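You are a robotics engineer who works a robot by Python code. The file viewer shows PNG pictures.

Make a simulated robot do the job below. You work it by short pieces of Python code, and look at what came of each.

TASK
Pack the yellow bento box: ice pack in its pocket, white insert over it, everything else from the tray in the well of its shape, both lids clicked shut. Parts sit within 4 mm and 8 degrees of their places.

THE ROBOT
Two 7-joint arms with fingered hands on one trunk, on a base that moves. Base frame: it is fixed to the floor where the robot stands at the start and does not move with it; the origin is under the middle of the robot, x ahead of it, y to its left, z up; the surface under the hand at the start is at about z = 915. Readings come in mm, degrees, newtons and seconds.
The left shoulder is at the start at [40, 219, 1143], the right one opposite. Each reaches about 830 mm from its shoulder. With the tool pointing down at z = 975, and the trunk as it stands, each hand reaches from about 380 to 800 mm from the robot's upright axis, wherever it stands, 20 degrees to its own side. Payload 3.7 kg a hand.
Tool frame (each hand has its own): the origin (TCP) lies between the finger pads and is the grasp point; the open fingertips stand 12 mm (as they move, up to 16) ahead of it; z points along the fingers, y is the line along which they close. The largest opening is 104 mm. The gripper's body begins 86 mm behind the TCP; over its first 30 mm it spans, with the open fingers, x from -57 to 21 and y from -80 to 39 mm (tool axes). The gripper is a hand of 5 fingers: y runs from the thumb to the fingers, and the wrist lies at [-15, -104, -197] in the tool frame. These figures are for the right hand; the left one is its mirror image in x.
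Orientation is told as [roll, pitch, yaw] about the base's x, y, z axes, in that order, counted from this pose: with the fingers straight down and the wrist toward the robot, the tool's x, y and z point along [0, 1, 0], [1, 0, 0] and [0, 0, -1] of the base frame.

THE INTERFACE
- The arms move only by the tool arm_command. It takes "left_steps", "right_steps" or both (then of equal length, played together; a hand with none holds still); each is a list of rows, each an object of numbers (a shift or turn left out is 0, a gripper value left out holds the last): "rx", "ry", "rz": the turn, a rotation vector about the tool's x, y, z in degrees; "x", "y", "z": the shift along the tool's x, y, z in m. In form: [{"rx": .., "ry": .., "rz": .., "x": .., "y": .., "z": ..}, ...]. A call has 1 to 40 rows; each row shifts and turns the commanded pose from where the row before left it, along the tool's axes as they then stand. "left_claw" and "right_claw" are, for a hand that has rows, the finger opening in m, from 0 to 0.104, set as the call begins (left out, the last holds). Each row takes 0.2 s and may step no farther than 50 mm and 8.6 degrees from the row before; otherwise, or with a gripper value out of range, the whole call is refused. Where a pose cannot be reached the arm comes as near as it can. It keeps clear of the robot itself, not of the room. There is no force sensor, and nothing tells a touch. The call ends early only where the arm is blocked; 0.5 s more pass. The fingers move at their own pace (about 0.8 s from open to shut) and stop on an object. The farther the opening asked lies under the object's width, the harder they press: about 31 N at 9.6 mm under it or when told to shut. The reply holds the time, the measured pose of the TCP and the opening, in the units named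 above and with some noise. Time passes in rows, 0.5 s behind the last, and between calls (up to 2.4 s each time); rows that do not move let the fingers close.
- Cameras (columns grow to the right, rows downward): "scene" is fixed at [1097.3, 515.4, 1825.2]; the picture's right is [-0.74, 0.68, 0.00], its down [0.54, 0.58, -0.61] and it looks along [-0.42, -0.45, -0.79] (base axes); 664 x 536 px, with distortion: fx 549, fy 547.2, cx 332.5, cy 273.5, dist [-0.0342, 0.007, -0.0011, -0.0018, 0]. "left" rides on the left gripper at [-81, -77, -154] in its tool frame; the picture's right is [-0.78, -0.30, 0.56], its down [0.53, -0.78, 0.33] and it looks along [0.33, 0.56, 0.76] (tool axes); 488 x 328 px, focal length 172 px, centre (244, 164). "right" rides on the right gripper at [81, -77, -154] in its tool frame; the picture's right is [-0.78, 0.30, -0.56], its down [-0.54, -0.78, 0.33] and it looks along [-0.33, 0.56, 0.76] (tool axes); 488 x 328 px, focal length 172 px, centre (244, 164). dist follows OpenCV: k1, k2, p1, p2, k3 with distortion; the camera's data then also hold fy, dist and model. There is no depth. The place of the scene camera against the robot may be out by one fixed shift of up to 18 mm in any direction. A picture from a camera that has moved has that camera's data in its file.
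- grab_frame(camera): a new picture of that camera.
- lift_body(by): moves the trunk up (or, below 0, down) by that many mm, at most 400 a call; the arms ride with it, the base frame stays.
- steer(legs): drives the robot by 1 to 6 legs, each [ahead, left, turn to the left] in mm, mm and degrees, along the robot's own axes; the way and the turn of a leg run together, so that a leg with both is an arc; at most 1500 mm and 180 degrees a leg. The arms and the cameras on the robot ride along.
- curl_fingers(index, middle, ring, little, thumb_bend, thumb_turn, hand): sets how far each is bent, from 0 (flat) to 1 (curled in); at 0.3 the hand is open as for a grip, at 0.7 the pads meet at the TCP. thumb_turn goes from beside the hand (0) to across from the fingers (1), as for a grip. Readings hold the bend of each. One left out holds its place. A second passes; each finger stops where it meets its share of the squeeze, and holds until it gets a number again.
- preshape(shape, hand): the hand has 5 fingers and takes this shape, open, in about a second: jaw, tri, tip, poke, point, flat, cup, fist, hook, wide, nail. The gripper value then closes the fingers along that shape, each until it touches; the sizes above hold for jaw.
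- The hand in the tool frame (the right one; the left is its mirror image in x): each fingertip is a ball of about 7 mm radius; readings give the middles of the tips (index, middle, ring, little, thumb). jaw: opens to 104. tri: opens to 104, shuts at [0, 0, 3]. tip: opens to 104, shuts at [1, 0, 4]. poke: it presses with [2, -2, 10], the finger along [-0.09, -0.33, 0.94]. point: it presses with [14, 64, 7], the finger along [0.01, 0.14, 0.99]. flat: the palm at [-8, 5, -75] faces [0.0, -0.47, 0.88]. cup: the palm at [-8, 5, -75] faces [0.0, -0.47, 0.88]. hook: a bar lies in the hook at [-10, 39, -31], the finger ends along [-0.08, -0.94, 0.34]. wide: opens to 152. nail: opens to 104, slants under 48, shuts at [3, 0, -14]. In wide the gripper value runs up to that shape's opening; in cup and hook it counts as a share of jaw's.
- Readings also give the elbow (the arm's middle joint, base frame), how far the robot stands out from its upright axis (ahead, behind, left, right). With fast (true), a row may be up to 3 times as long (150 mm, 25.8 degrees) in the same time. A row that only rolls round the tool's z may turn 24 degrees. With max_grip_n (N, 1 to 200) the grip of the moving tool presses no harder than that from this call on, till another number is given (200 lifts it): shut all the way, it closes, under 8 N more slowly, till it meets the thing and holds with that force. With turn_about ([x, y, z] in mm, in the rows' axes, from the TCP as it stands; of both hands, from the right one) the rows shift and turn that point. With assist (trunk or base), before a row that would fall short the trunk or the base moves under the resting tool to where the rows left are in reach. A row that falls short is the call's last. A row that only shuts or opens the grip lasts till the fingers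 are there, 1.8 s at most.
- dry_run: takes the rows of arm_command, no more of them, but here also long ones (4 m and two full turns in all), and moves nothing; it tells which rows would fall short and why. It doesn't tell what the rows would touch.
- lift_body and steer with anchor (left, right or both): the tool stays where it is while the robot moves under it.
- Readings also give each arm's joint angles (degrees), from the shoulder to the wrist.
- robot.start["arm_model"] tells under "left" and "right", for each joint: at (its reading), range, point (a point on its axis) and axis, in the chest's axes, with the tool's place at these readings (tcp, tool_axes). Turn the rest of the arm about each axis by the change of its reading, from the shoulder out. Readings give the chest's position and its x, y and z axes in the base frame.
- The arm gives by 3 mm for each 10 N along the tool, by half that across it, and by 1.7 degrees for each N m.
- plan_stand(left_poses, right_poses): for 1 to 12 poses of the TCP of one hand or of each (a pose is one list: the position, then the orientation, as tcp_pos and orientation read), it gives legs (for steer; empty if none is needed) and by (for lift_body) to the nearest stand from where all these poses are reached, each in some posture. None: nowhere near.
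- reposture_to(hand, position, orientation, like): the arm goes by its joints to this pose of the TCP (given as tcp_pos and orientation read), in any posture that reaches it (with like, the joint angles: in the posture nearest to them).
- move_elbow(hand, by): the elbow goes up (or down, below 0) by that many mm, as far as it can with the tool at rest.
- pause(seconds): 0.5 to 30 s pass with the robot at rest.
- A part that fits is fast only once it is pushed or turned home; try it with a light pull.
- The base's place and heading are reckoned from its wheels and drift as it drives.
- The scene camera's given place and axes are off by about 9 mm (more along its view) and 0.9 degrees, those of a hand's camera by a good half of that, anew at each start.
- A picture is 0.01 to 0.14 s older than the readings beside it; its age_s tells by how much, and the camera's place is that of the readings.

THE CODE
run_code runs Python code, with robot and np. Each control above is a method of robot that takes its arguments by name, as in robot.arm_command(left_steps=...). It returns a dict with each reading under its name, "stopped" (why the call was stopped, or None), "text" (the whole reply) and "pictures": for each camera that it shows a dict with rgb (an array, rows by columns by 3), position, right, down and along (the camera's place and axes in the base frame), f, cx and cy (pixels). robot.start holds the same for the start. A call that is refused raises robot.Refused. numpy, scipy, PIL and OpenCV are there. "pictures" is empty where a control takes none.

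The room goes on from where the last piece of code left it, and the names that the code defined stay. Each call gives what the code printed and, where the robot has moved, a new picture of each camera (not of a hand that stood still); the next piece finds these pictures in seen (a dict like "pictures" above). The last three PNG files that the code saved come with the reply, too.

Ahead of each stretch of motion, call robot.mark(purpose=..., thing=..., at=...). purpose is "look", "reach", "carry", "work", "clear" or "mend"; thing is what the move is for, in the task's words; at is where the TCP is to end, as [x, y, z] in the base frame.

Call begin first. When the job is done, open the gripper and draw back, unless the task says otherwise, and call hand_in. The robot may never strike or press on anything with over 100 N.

Request:
begin()

```text
The code runs in /workdir/runs/start0.
t: 0.0
left_tcp_pos: [512.4, 266.8, 1165.3]
left_orientation: [0.1, 0.1, 0.1]
left_opening: 103.6
left_shape: jaw
left_bend: [0.3, 0.3, 0.3, 0.3, 0.3, 0.97]
left_fingertips: [[-5.3, 58.0, 3.6], [11.6, 58.9, 3.6], [27.7, 60.7, -0.4], [43.0, 57.1, -19.5], [0.2, -58.8, 2.3]]
left_joint angles: [88.6, 45.5, -42.7, 98.0, 65.4, -109.4, 37.2]
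left_elbow: [275.5, 436.8, 1151.0]
right_tcp_pos: [454.1, -156.6, 1146.5]
right_orientation: [-0.1, 0.1, 0.0]
right_opening: 103.6
right_shape: jaw
right_bend: [0.3, 0.3, 0.3, 0.3, 0.3, 0.97]
right_fingertips: [[6.0, 58.2, 3.4], [-11.0, 59.1, 4.4], [-28.1, 59.0, 0.4], [-43.4, 56.8, -19.4], [-0.7, -58.6, 2.3]]
right_joint angles: [93.6, 38.5, -52.3, 113.3, -109.1, 112.9, -117.8]
right_elbow: [296.0, -403.0, 1169.9]
trunk travel left (down, up): [-380.0, 91.0]
robot x, y, heading: [-3.1, -1.4, -0.2]
stands out: [588.0, 356.0, 516.0, 479.0]
chest position: [2.0, -0.1, 1143.2]
chest axes: [[1.0, 0.0, -0.0023], [0.0, 1.0, -0.0004], [0.0023, 0.0004, 1.0]]
at 0 s; pictures: scene, right, left
```

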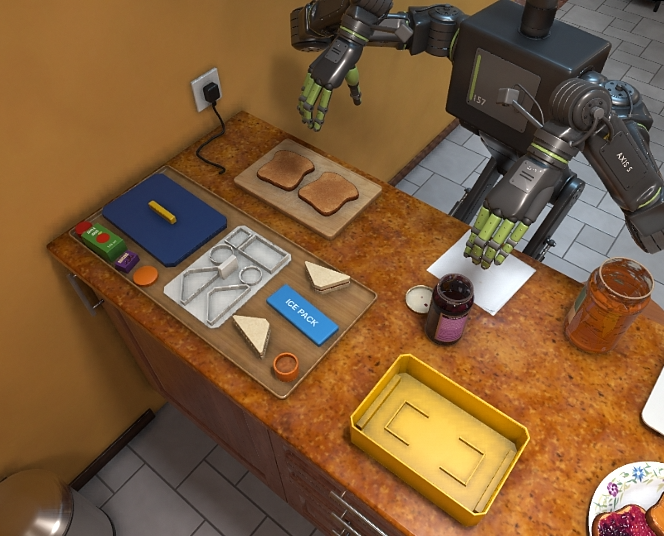

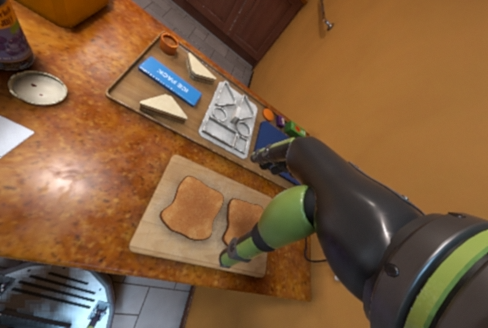

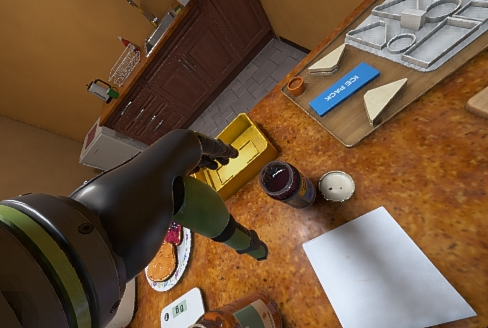

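```python
import numpy as np, cv2, os, json
from PIL import Image
print(robot.start.keys())
for k,v in robot.start['pictures'].items():
    print(k, {kk:(vv if kk!='rgb' else vv.shape) for kk,vv in v.items()})
print(robot.start['arm_model'])
print(os.listdir('.'))
S0=robot.start['pictures']
def crop(p,x0,y0,x1,y1,s,name):
    im=p['rgb'] if isinstance(p,dict) else p
    c=Image.fromarray(im[y0:y1,x0:x1]).resize((int((x1-x0)*s),int((y1-y0)*s)),Image.BICUBIC)
    c.save(name)
crop(S0['scene'],50,150,390,410,4,'a.png')
crop(S0['scene'],330,330,550,536,5,'b.png')
```

```text
dict_keys(['stopped', 'text', 't', 'left_tcp_pos', 'left_orientation', 'left_opening', 'left_shape', 'left_bend', 'left_fingertips', 'left_joint angles', 'left_elbow', 'right_tcp_pos', 'right_orientation', 'right_opening', 'right_shape', 'right_bend', 'right_fingertips', 'right_joint angles', 'right_elbow', 'trunk travel left (down, up)', 'robot x, y, heading', 'stands out', 'chest position', 'chest axes', 'pictures', 'arm_model'])
scene {'position': array([1097.3,  515.4, 1825.2]), 'right': array([-0.7351,  0.6779,  0.    ]), 'down': array([ 0.536 ,  0.5812, -0.6123]), 'along': array([-0.4151, -0.4501, -0.7906]), 'f': 549.0, 'cx': 332.5, 'cy': 273.5, 'fy': 547.2, 'dist': array([-0.0342,  0.007 , -0.0011, -0.0018,  0.    ]), 'model': 'radial', 'age_s': 0.065, 'rgb': (536, 664, 3)}
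right {'position': array([ 375.7,  -75.4, 1301.1]), 'right': array([ 0.2958, -0.7755,  0.5577]), 'down': array([-0.7776, -0.5346, -0.331 ]), 'along': array([ 0.5549, -0.3357, -0.7612]), 'f': 171.7, 'cx': 244.0, 'cy': 164.0, 'age_s': 0.042, 'rgb': (328, 488, 3)}
left {'position': array([ 434.9,  184.4, 1319.9]), 'right': array([-0.2965, -0.7764, -0.556 ]), 'down': array([-0.778 ,  0.5341, -0.3309]), 'along': array([ 0.5539,  0.3345, -0.7624]), 'f': 171.7, 'cx': 244.0, 'cy': 164.0, 'age_s': 0.046, 'rgb': (328, 488, 3)}
{'left': {'at': [88.59, 45.54, -42.72, 98.02, 65.36, -109.4, 37.2], 'range': [[-66.0, 170.0], [-23.0, 147.0], [-147.0, 147.0], [2.0, 144.0], [-164.0, 164.0], [-115.0, 115.0], [-172.0, 172.0]], 'point': [[37.4, 150.2, 0.7], [37.4, 218.7, 0.8], [104.1, 286.6, -0.7], [269.5, 435.6, 10.4], [322.1, 394.9, 79.4], [401.3, 281.4, 222.5], [434.5, 281.4, 178.7]], 'axis': [[0.0, -1.0, -0.0004], [0.0223, -0.0004, 0.9998], [-0.7002, -0.7138, 0.0153], [0.5092, -0.5143, -0.6901], [-0.3978, 0.5704, -0.7186], [-0.4815, -0.7965, -0.3657], [-0.6045, -0.0003, 0.7966]], 'slides': [False, False, False, False, False, False, False], 'tcp': [506.4, 266.4, 25.6], 'tool_axes': [[-0.0001, 1.0, 0.0003], [1.0, 0.0001, 0.0034], [0.0034, 0.0003, -1.0]]}, 'right': {'at': [93.6, 38.52, -52.27, 113.27, -109.14, 112.94, -117.82], 'range': [[-66.0, 170.0], [-23.0, 147.0], [-147.0, 147.0], [2.0, 144.0], [-164.0, 164.0], [-115.0, 115.0], [-172.0, 172.0]], 'point': [[37.4, -151.1, 0.6], [37.4, -219.6, 0.6], [111.7, -278.9, 5.4], [294.1, -404.8, 29.5], [322.0, -335.1, 89.0], [343.2, -172.9, 202.6], [376.4, -172.9, 158.8]], 'axis': [[0.0, -1.0, -0.0004], [0.0651, 0.0004, -0.9979], [0.7807, -0.6229, 0.0507], [-0.4319, -0.4791, 0.7642], [0.1065, 0.8143, 0.5706], [-0.7046, 0.4667, -0.5346], [0.6046, 0.0004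, -0.7965]], 'slides': [False, False, False, False, False, False, False], 'tcp': [448.3, -157.8, 5.7], 'tool_axes': [[-0.0002, 1.0, 0.0004], [1.0, 0.0002, 0.0035], [0.0035, 0.0004, -1.0]]}}
['now.json', '.link', '.new', '.mark', '.shown', 'printed.txt', 'pics']
at 0 s; pictures: a.png, b.png
```

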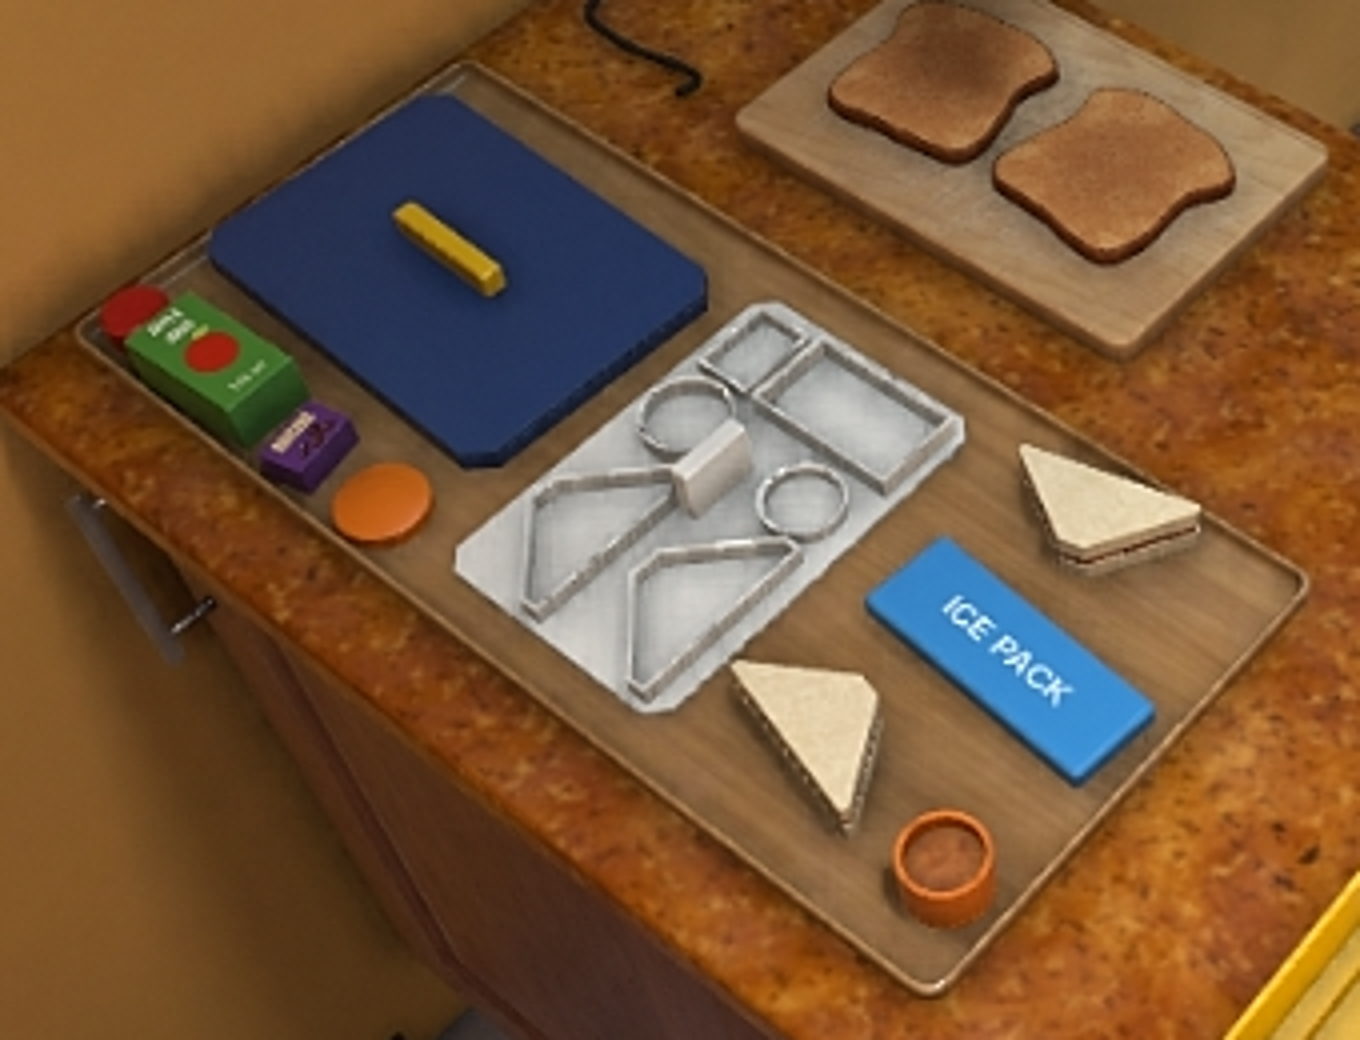

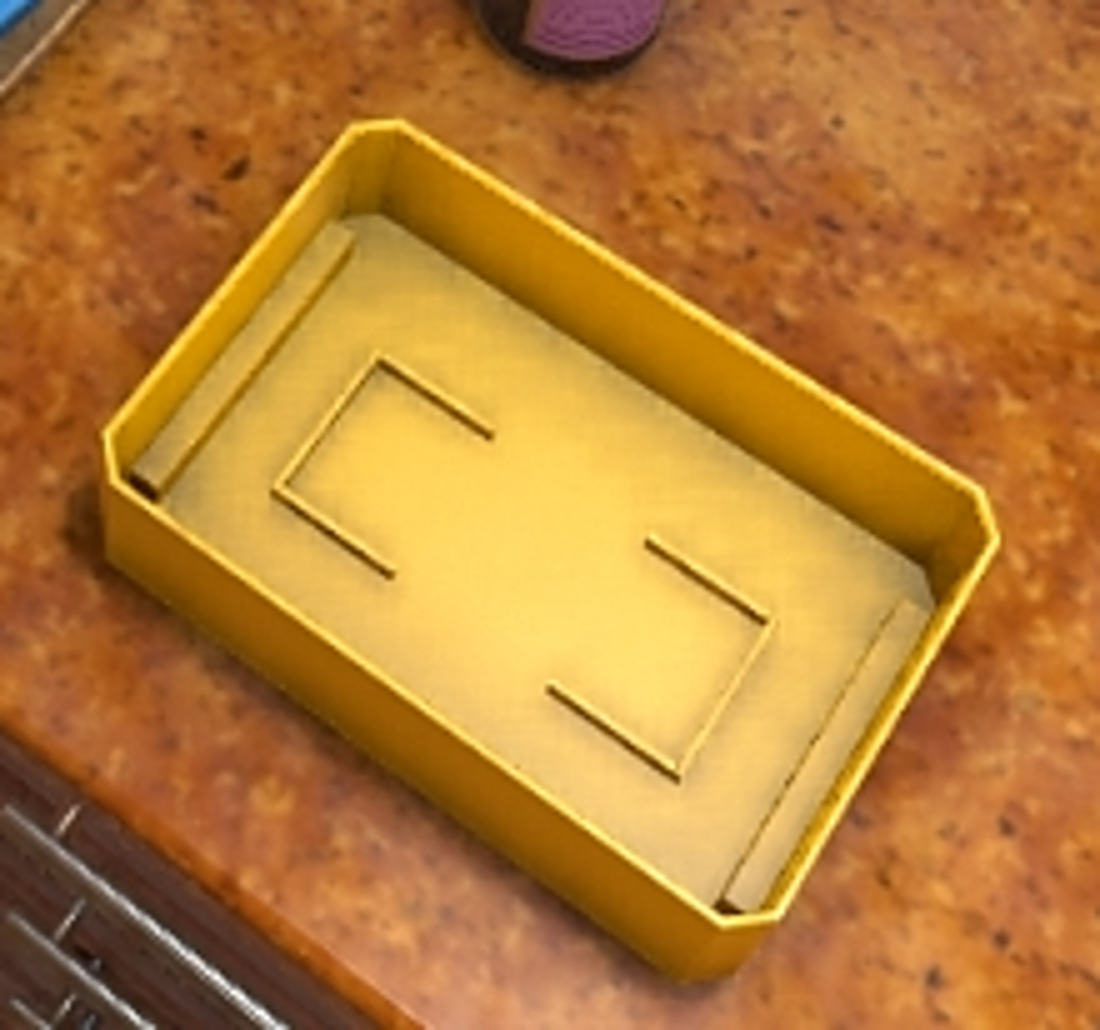

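```python
from scipy.spatial.transform import Rotation as Rot
def avg(cam,n=10):
    fs=[]
    for i in range(n):
        r=robot.grab_frame(camera=cam)
        p=r['pictures'][cam]; fs.append(p)
    p=dict(fs[-1]); p['rgb']=np.mean([f['rgb'].astype(float) for f in fs],0).round().astype(np.uint8)
    for k in ['position','right','down','along']:
        p[k]=np.mean([f[k] for f in fs],0)
    return p
def KD(p):
    K=np.array([[p['f'],0,p['cx']],[0,p.get('fy',p['f']),p['cy']],[0,0,1.]])
    D=np.array(p.get('dist',np.zeros(5)),float)
    return K,D
def RM(p):
    R=np.array([p['right'],p['down'],p['along']],float)
    u,s,vt=np.linalg.svd(R); return u@vt
def ray(p,uv):
    K,D=KD(p); uv=np.array(uv,float).reshape(-1,1,2)
    n=cv2.undistortPoints(uv,K,D).reshape(-1,2)
    d=np.c_[n,np.ones(len(n))]@RM(p)
    return d/np.linalg.norm(d,axis=1,keepdims=True)
def bp(p,uv,z):
    d=ray(p,uv); o=np.array(p['position'])
    t=(np.array(z)-o[2])/d[:,2]
    return np.squeeze(o+d*t[:,None])
def proj(p,P):
    K,D=KD(p); P=np.array(P,float).reshape(-1,3)
    c=(P-p['position'])@RM(p).T
    uv,_=cv2.projectPoints(c,np.zeros(3),np.zeros(3),K,D)
    return uv.reshape(-1,2)
def tri(obs):
    A=np.zeros((3,3));b=np.zeros(3)
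    for p,uv in obs:
        d=ray(p,uv)[0]; M=np.eye(3)-np.outer(d,d); A+=M; b+=M@p['position']
    X=np.linalg.solve(A,b)
    return X,[np.round(proj(p,X)[0]-uv,1) for p,uv in obs]
def ortho(p,x0,x1,y0,y1,z,s,name=None,grid=20):
    # top view: up = +x, left = +y
    xs=np.arange(x1,x0,-1/s); ys=np.arange(y1,y0,-1/s)
    X,Y=np.meshgrid(xs,ys,indexing='ij')
    uv=proj(p,np.c_[X.ravel(),Y.ravel(),np.full(X.size,z)]).reshape(X.shape+(2,)).astype(np.float32)
    im=cv2.remap(p['rgb'],uv[...,0],uv[...,1],cv2.INTER_CUBIC)
    if grid:
        for x in np.arange(np.ceil(x0/grid)*grid,x1,grid):
            r=int(round((x1-x)*s)); 
            cv2.putText(im,str(int(x)),(0,r),0,0.4,(255,255,255),1)
            for y in np.arange(np.ceil(y0/grid)*grid,y1,grid):
                c=int(round((y1-y)*s)); cv2.circle(im,(c,r),1,(0,255,255),-1)
        for y in np.arange(np.ceil(y0/grid)*grid,y1,grid):
            c=int(round((y1-y)*s)); cv2.putText(im,str(int(y)),(c-12,12),0,0.4,(255,255,255),1)
    if name: Image.fromarray(im).save(name)
    return im
np.set_printoptions(precision=2,suppress=True)
sc0=avg('scene',16); l0=avg('left',12); r0=avg('right',12)
ortho(sc0,300,950,-550,600,915,1.3,'a.png',50)
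crop(l0,180,0,488,220,5,'b.png')
crop(r0,80,0,330,200,6,'c.png')
```

```text
at 0 s; pictures: a.png, b.png, c.png
```

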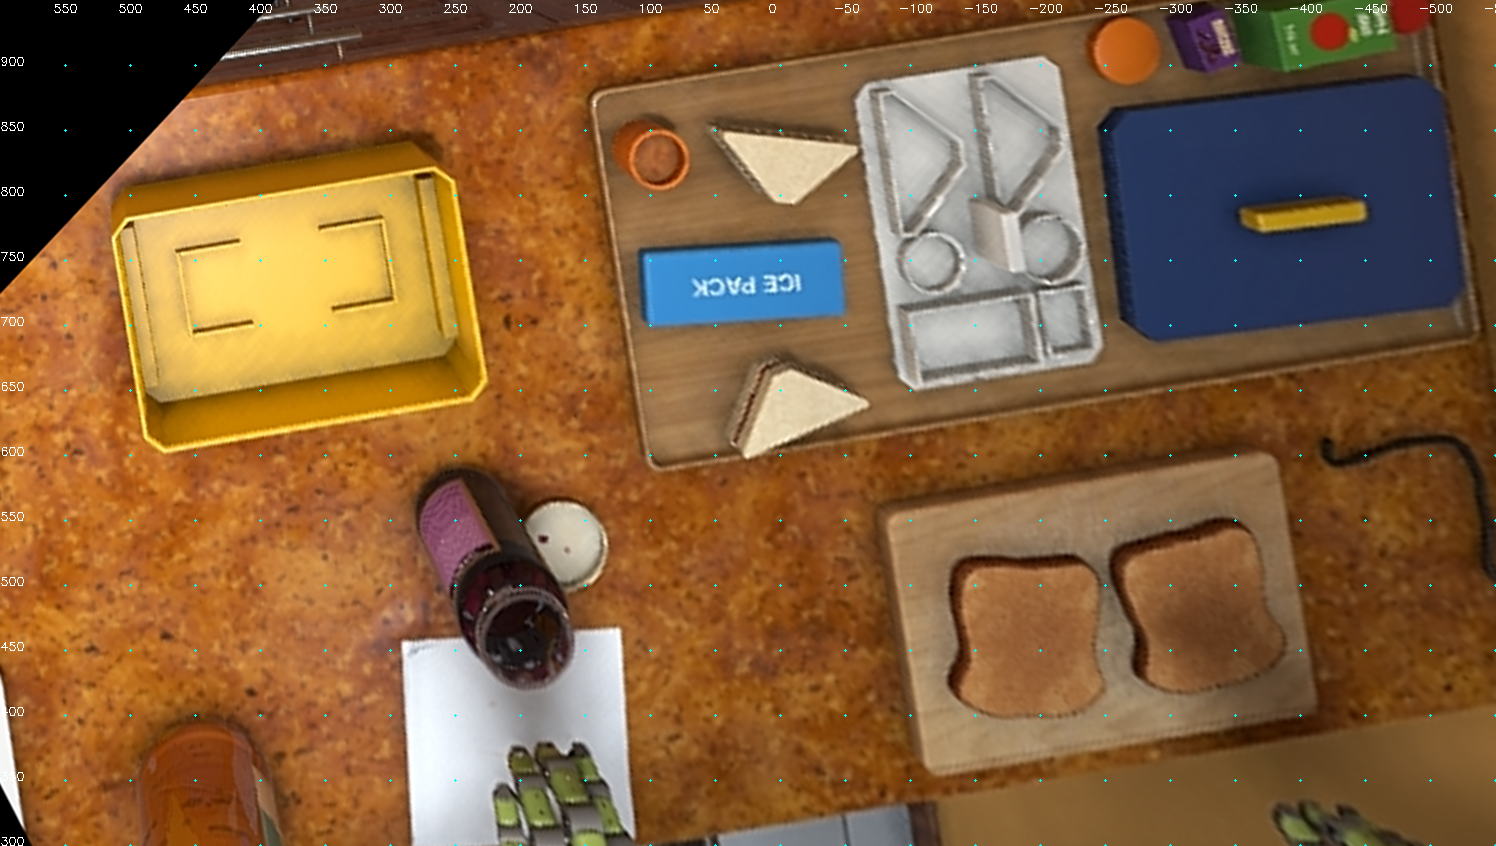

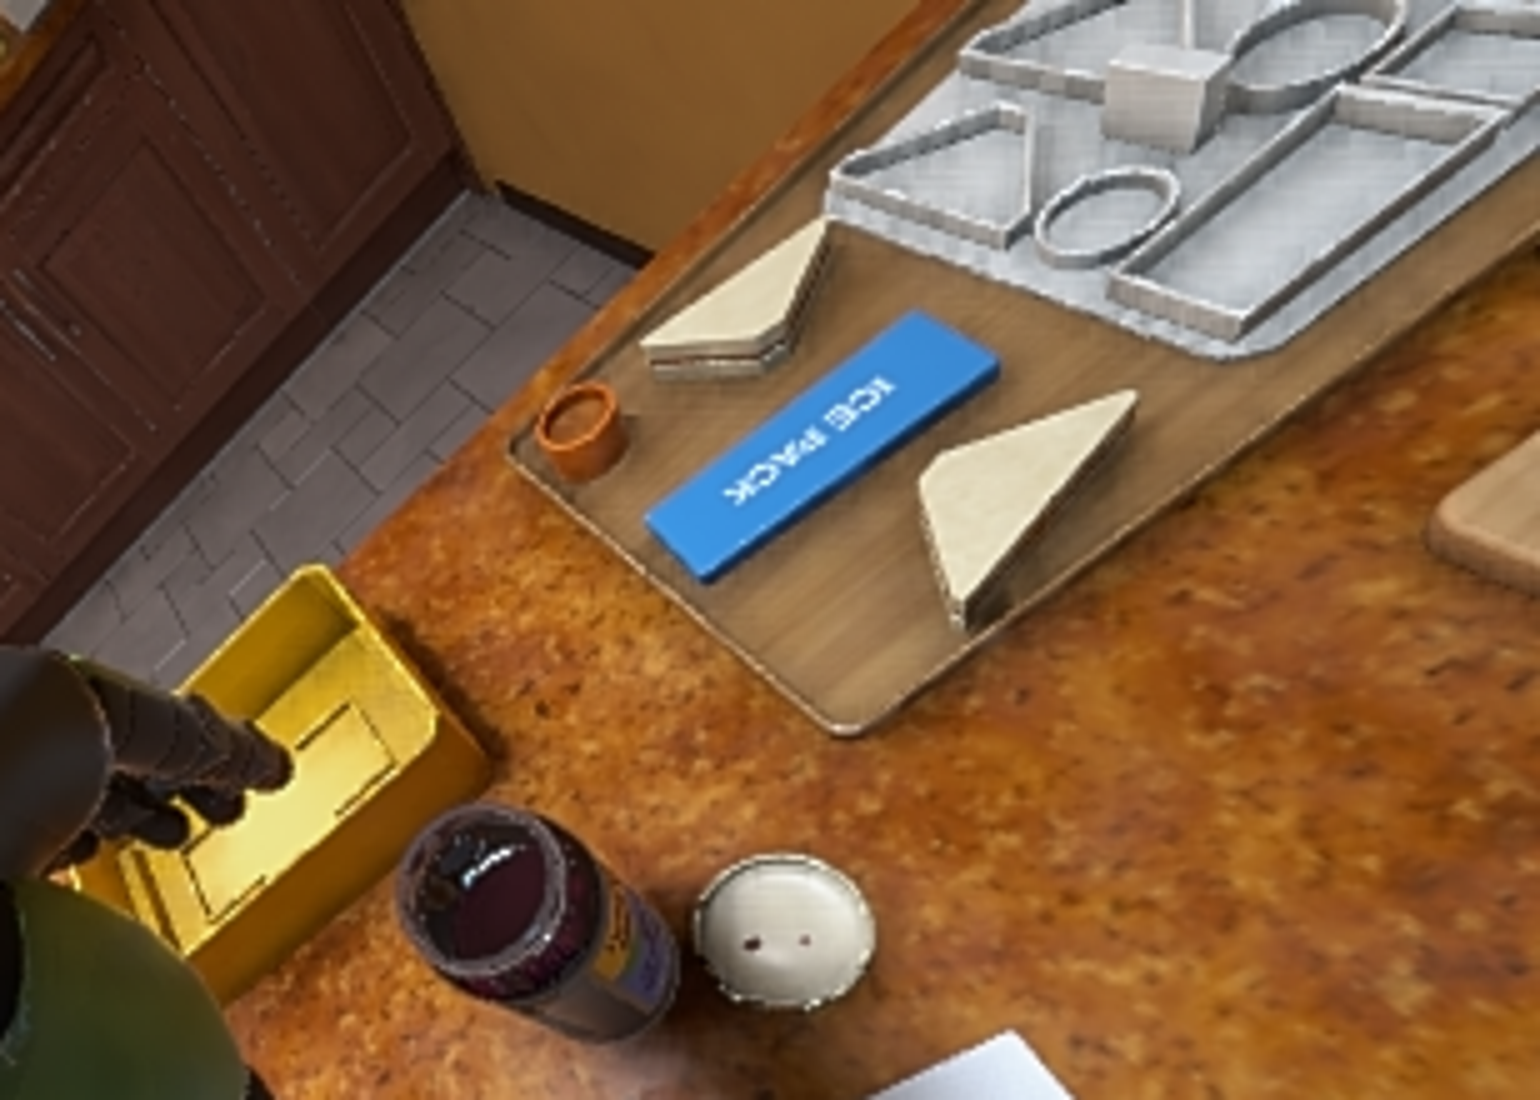

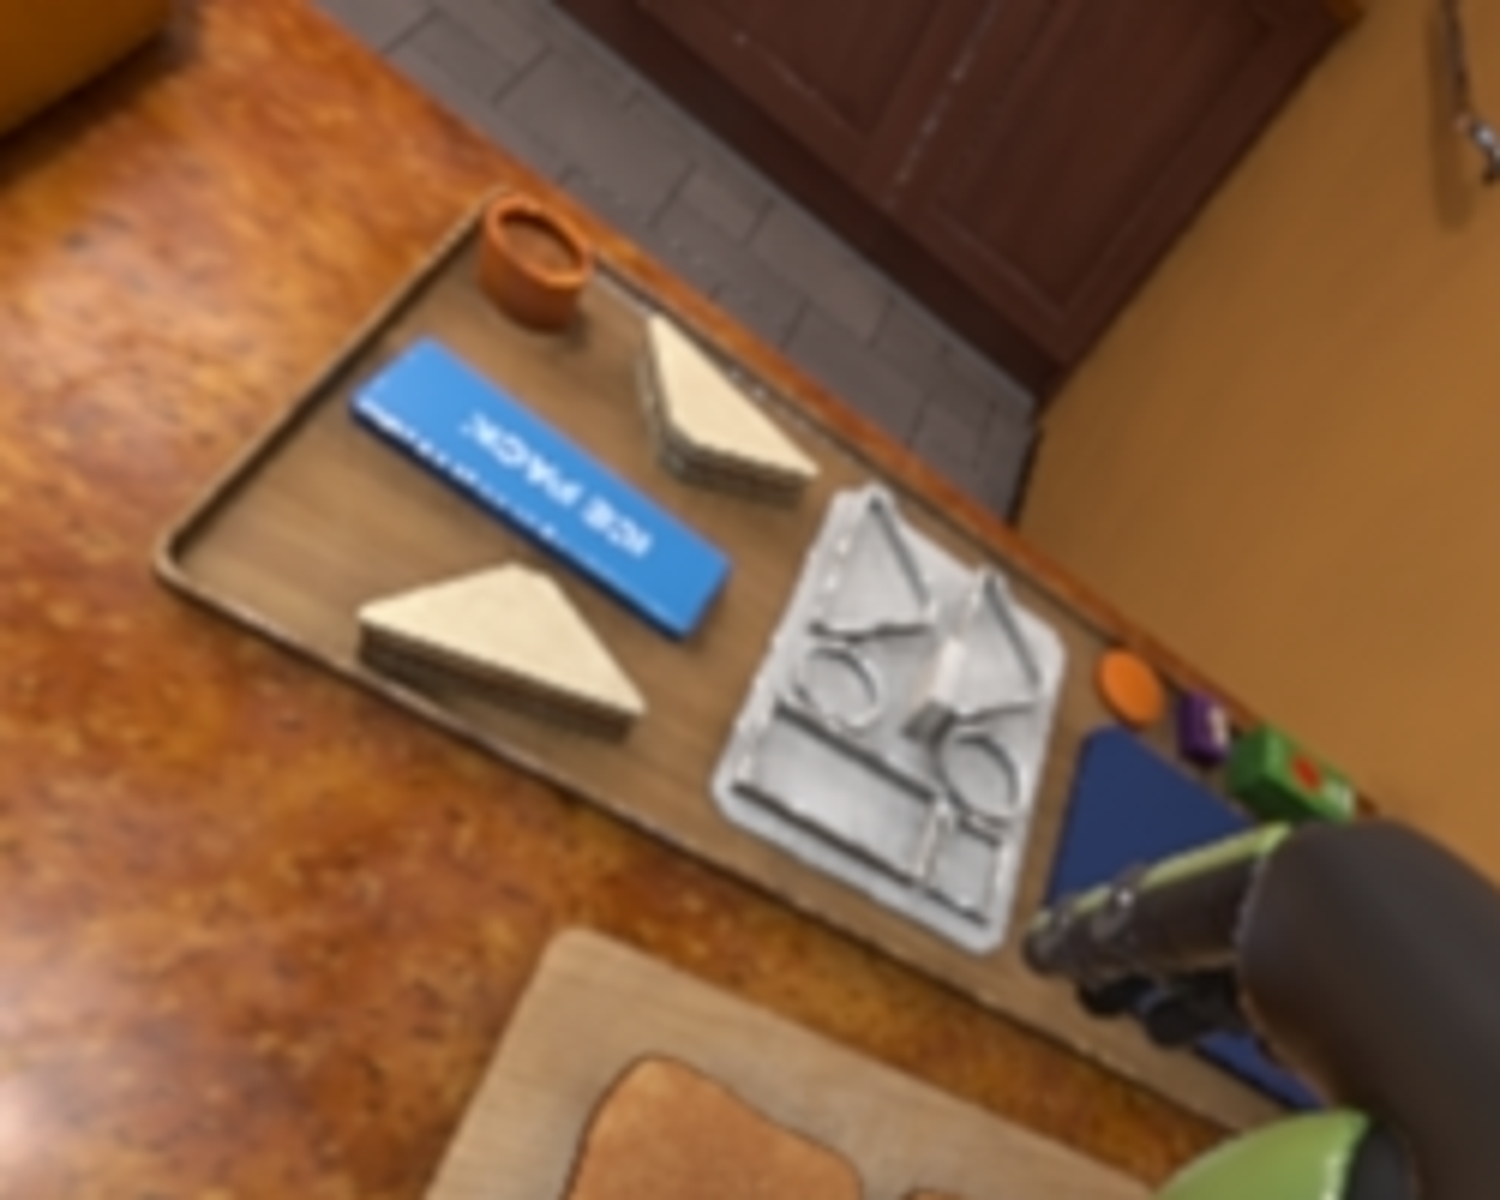

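```python
crop(sc0,270,0,664,330,3.5,'a.png')
crop(r0,0,150,330,328,4.5,'b.png')
crop(l0,0,0,488,328,3,'c.png')
for nm,kw in dict(
 ice_box_L=dict(left_poses=[[733,28,925,0,0,3],[738,379,925,0,0,7]]),
 ice_R=dict(right_poses=[[733,28,925,0,0,3]]),
 cheese_R=dict(right_poses=[[945,-475,930,0,0,8]]),
 lid_R=dict(right_poses=[[790,-380,945,0,0,8]]),
 box_R=dict(right_poses=[[738,379,945,0,0,8]]),
 ins_R=dict(right_poses=[[780,-150,945,0,0,98]]),
 ins_L=dict(left_poses=[[780,-150,945,0,0,-82]]),
 ).items():
    r=robot.plan_stand(**kw); print(nm,r['text'])
print(open('now.json').read()[:600]); print(os.listdir('pics'))
```

```text
ice_box_L legs: [[150.0, 0.0, 0.0]]
by: 0.0
ice_R legs: [[150.0, 0.0, 0.0]]
by: 0.0
cheese_R legs: [[150.0, -225.0, 0.0], [0.0, 0.0, 60.0]]
by: 0.0
lid_R legs: [[150.0, 0.0, 0.0], [0.0, 0.0, 15.0]]
by: 0.0
box_R legs: [[75.0, 0.0, 0.0], [0.0, 0.0, 90.0]]
by: 0.0
ins_R legs: [[150.0, 0.0, 0.0], [0.0, 0.0, 60.0]]
by: 0.0
ins_L legs: [[150.0, -150.0, 0.0], [0.0, 0.0, -30.0]]
by: 0.0
{"scene": "pics/001_scene", "right": "pics/001_right", "left": "pics/001_left"}
['001_scene.png', '015_scene.json', '001_right.png', '025_left.png', '024_left.png', '009_scene.png', '034_right.png', '032_right.png', '000_scene.png', '013_scene.png', '017_scene.json', '030_right.json', '039_right.json', '010_scene.png', '000_left.json', '014_scene.json', '011_scene.png', '006_scene.png', '028_left.png', '001_right.json', '000_left.png', '009_scene.json', '002_scene.png', '007_scene.png', '039_right.png', '028_left.json', '038_right.png', '011_scene.json', '021_left.json', '000_scene.json', '035_right.png', '034_right.json', '020_left.png', '029_left.png', '040_right.png', '005_scene.png', '041_right.json', '016_scene.png', '037_right.png', '013_scene.json', '018_left.png',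 '016_scene.json', '005_scene.json', '003_scene.json', '014_scene.png', '035_right.json', '036_right.png', '003_scene.png', '000_right.png', '023_left.json', '025_left.json', '033_right.png', '017_scene.png', '015_scene.png', '020_left.json', '023_left.png', '001_left.png', '006_scene.json', '040_right.json', '031_right.png', '029_left.json', '001_left.json', '018_left.json', '033_right.json', '024_left.json', '022_left.json', '026_left.json', '007_scene.json', '008_scene.png', '019_left.json', '036_right.json', '037_right.json', '027_left.png', '032_right.json', '019_left.png', '004_scene.json', '030_right.png', '010_scene.json', '002_scene.json', '012_scene.png', '004_scene.png', '022_left.png', '008_scene.json', '027_left.json', '041_right.png', '038_right.json', '021_left.png', '026_left.png', '001_scene.json', '000_right.json', '031_right.json', '012_scene.json']
at 0 s; pictures: scene, a.png, b.png, c.png
```

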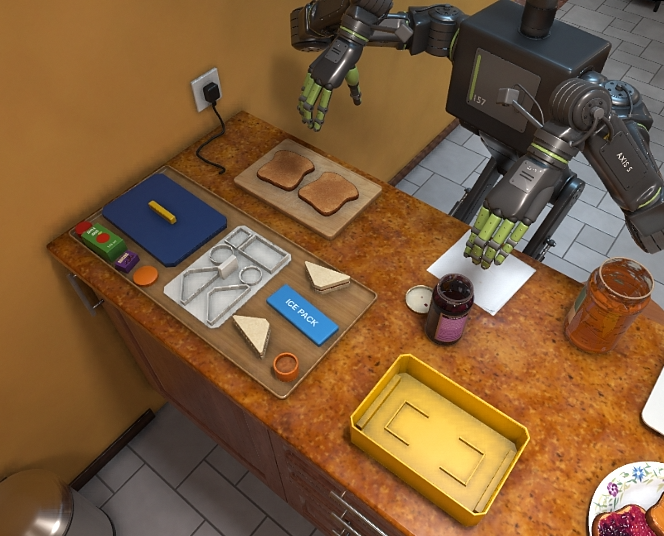

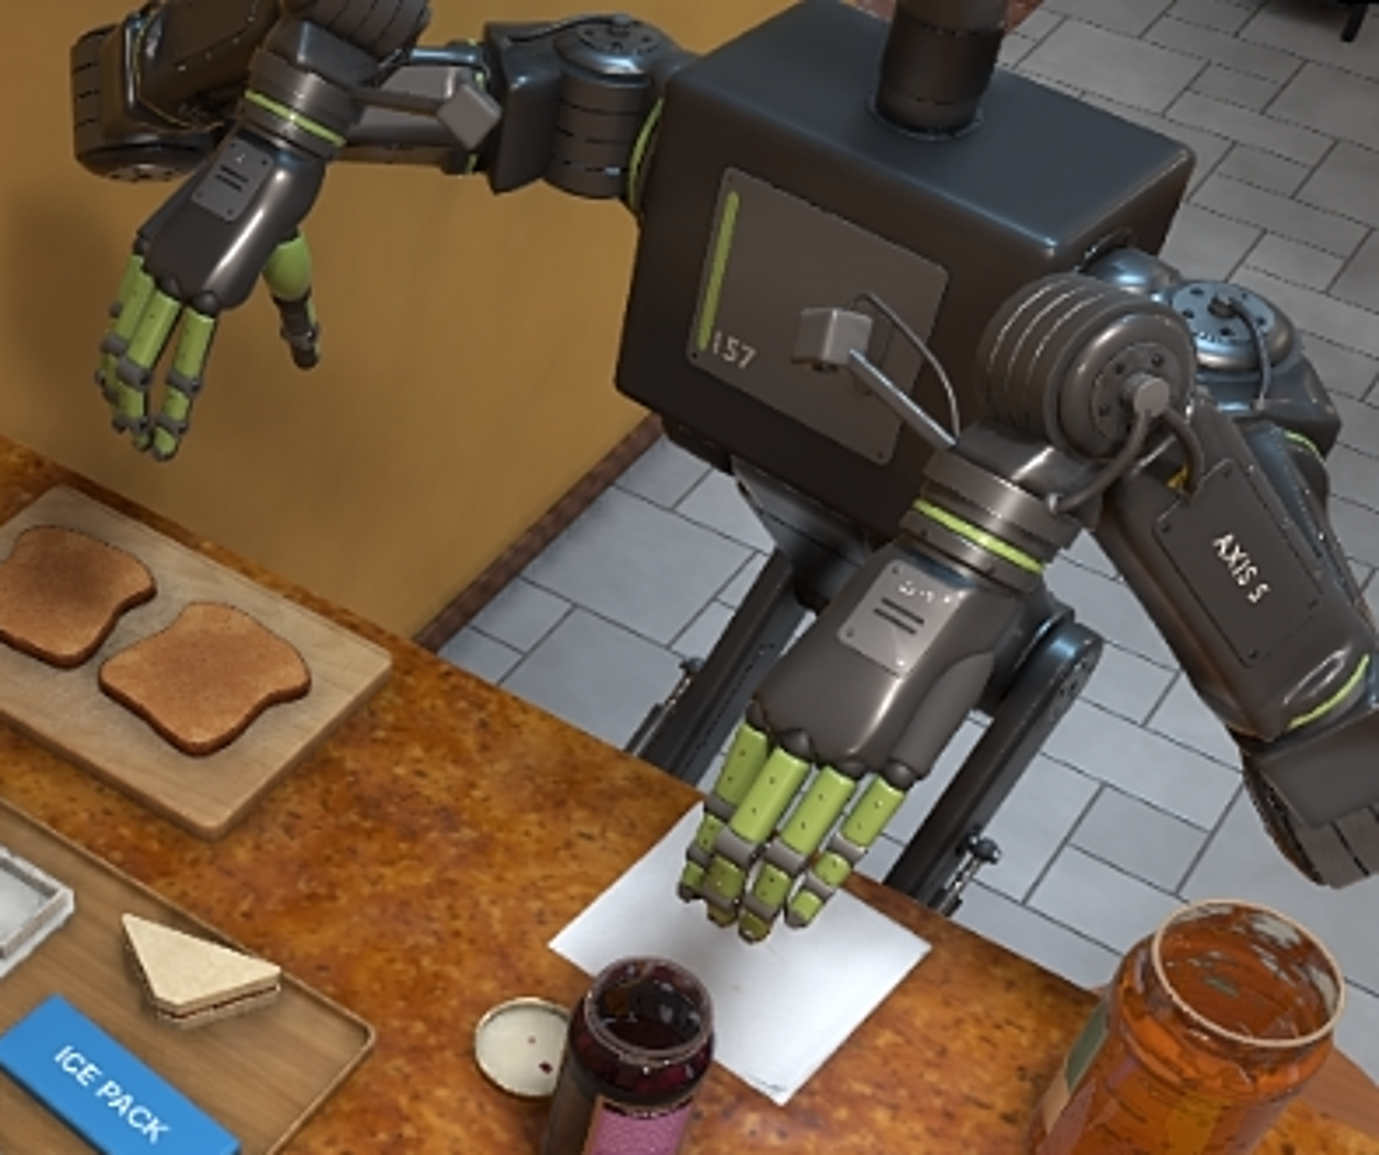

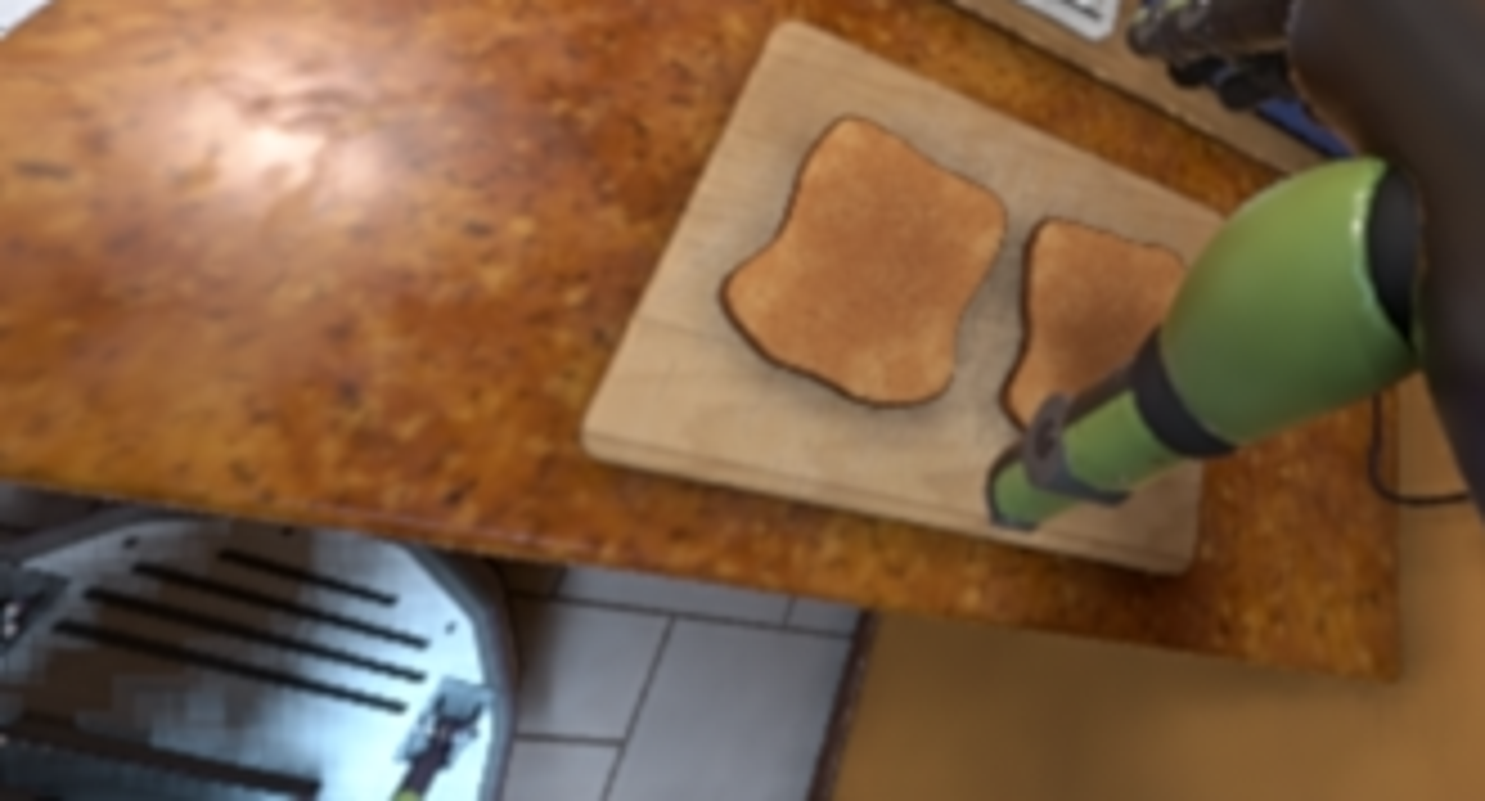

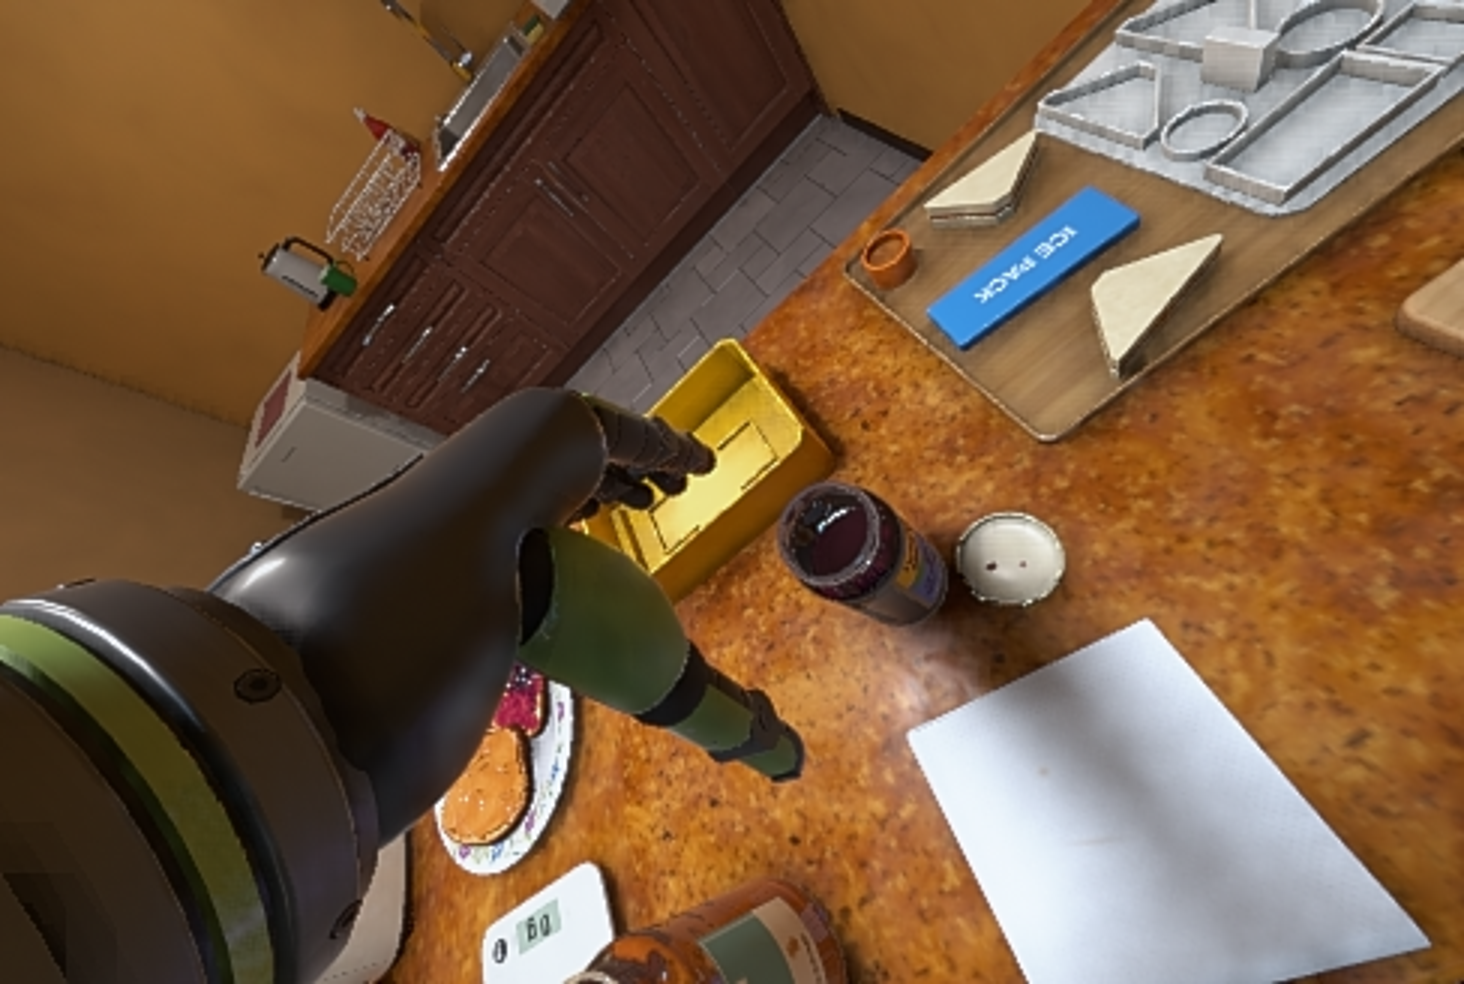

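```python
for x in [760,800,850,900,950,1000,1100,1200]:
    r=robot.plan_stand(left_poses=[[x,219,930,0,0,0]]); print(x,r['text'].replace('\n',' '))
f=lambda u,v:(u/4.5,150+v/4.5)
print('edge',bp(r0,[f(0,483),f(600,570),f(1398,680),f(1398,450)],915))
for z in (200,300):
  print('base',z,bp(r0,[f(140,510),f(400,545),f(490,570),f(515,640),f(505,790),f(20,560)],z))
print('wall foot',bp(r0,[f(860,615),f(812,795)],0))
print('scene edge',bp(sc0,[(243,111),(390,184),(540,260),(48,244),(330,470)],915))
```

```text
760 legs: [[150.0, 0.0, 0.0]] by: 0.0
800 legs: [[150.0, 0.0, 0.0], [0.0, 0.0, -15.0]] by: 0.0
850 legs: [[150.0, 0.0, 0.0], [0.0, 0.0, -30.0]] by: 0.0
900 legs: [[150.0, 0.0, 0.0], [0.0, 0.0, -30.0]] by: 0.0
950 legs: [[150.0, 0.0, 0.0], [0.0, 0.0, -30.0]] by: 0.0
1000 legs: [[1200.0, 375.0, 0.0], [0.0, 0.0, 60.0]] by: 0.0
1100 legs: [[1200.0, 375.0, 0.0], [0.0, 0.0, 60.0]] by: 0.0
1200 legs: [[1125.0, 525.0, 0.0], [0.0, 0.0, -60.0]] by: 0.0
edge [[ 311.52   30.56  915.  ]
 [ 333.56 -129.27  915.  ]
 [ 398.99 -583.11  915.  ]
 [ 528.01 -567.03  915.  ]]
base 200 [[ 200.41  136.6   200.  ]
 [ 227.97  -51.92  200.  ]
 [ 229.53 -134.65  200.  ]
 [ 183.86 -190.8   200.  ]
 [  79.42 -254.1   200.  ]
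 [ 150.72  177.48  200.  ]]
base 300 [[ 216.33  117.35  300.  ]
 [ 241.38  -54.05  300.  ]
 [ 242.81 -129.27  300.  ]
 [ 201.28 -180.32  300.  ]
 [ 106.33 -237.87  300.  ]
 [ 171.16  154.52  300.  ]]
wall foot [[ 273.61 -608.08    0.  ]
 [  79.89 -639.16    0.  ]]
scene edge [[ 417.16 -582.36  915.  ]
 [ 332.61 -109.71  915.  ]
 [ 266.26  273.09  915.  ]
 [1024.23 -487.7   915.  ]
 [ 900.84  296.61  915.  ]]
at 0 s; pictures: scene
```

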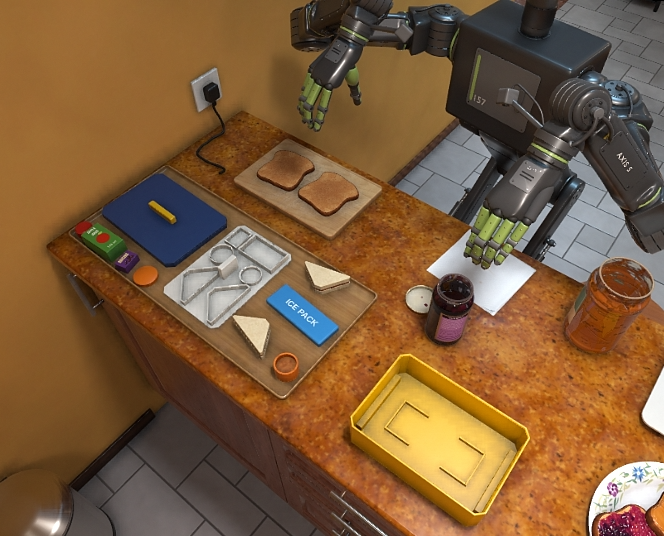

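```python
ortho(l0,300,950,-550,600,915,1.3,'a.png',50)
ortho(r0,300,950,-550,600,915,1.3,'b.png',50)
crop(sc0,60,200,170,300,11,'c.png')
```

```text
at 0 s; pictures: a.png, b.png, c.png
```

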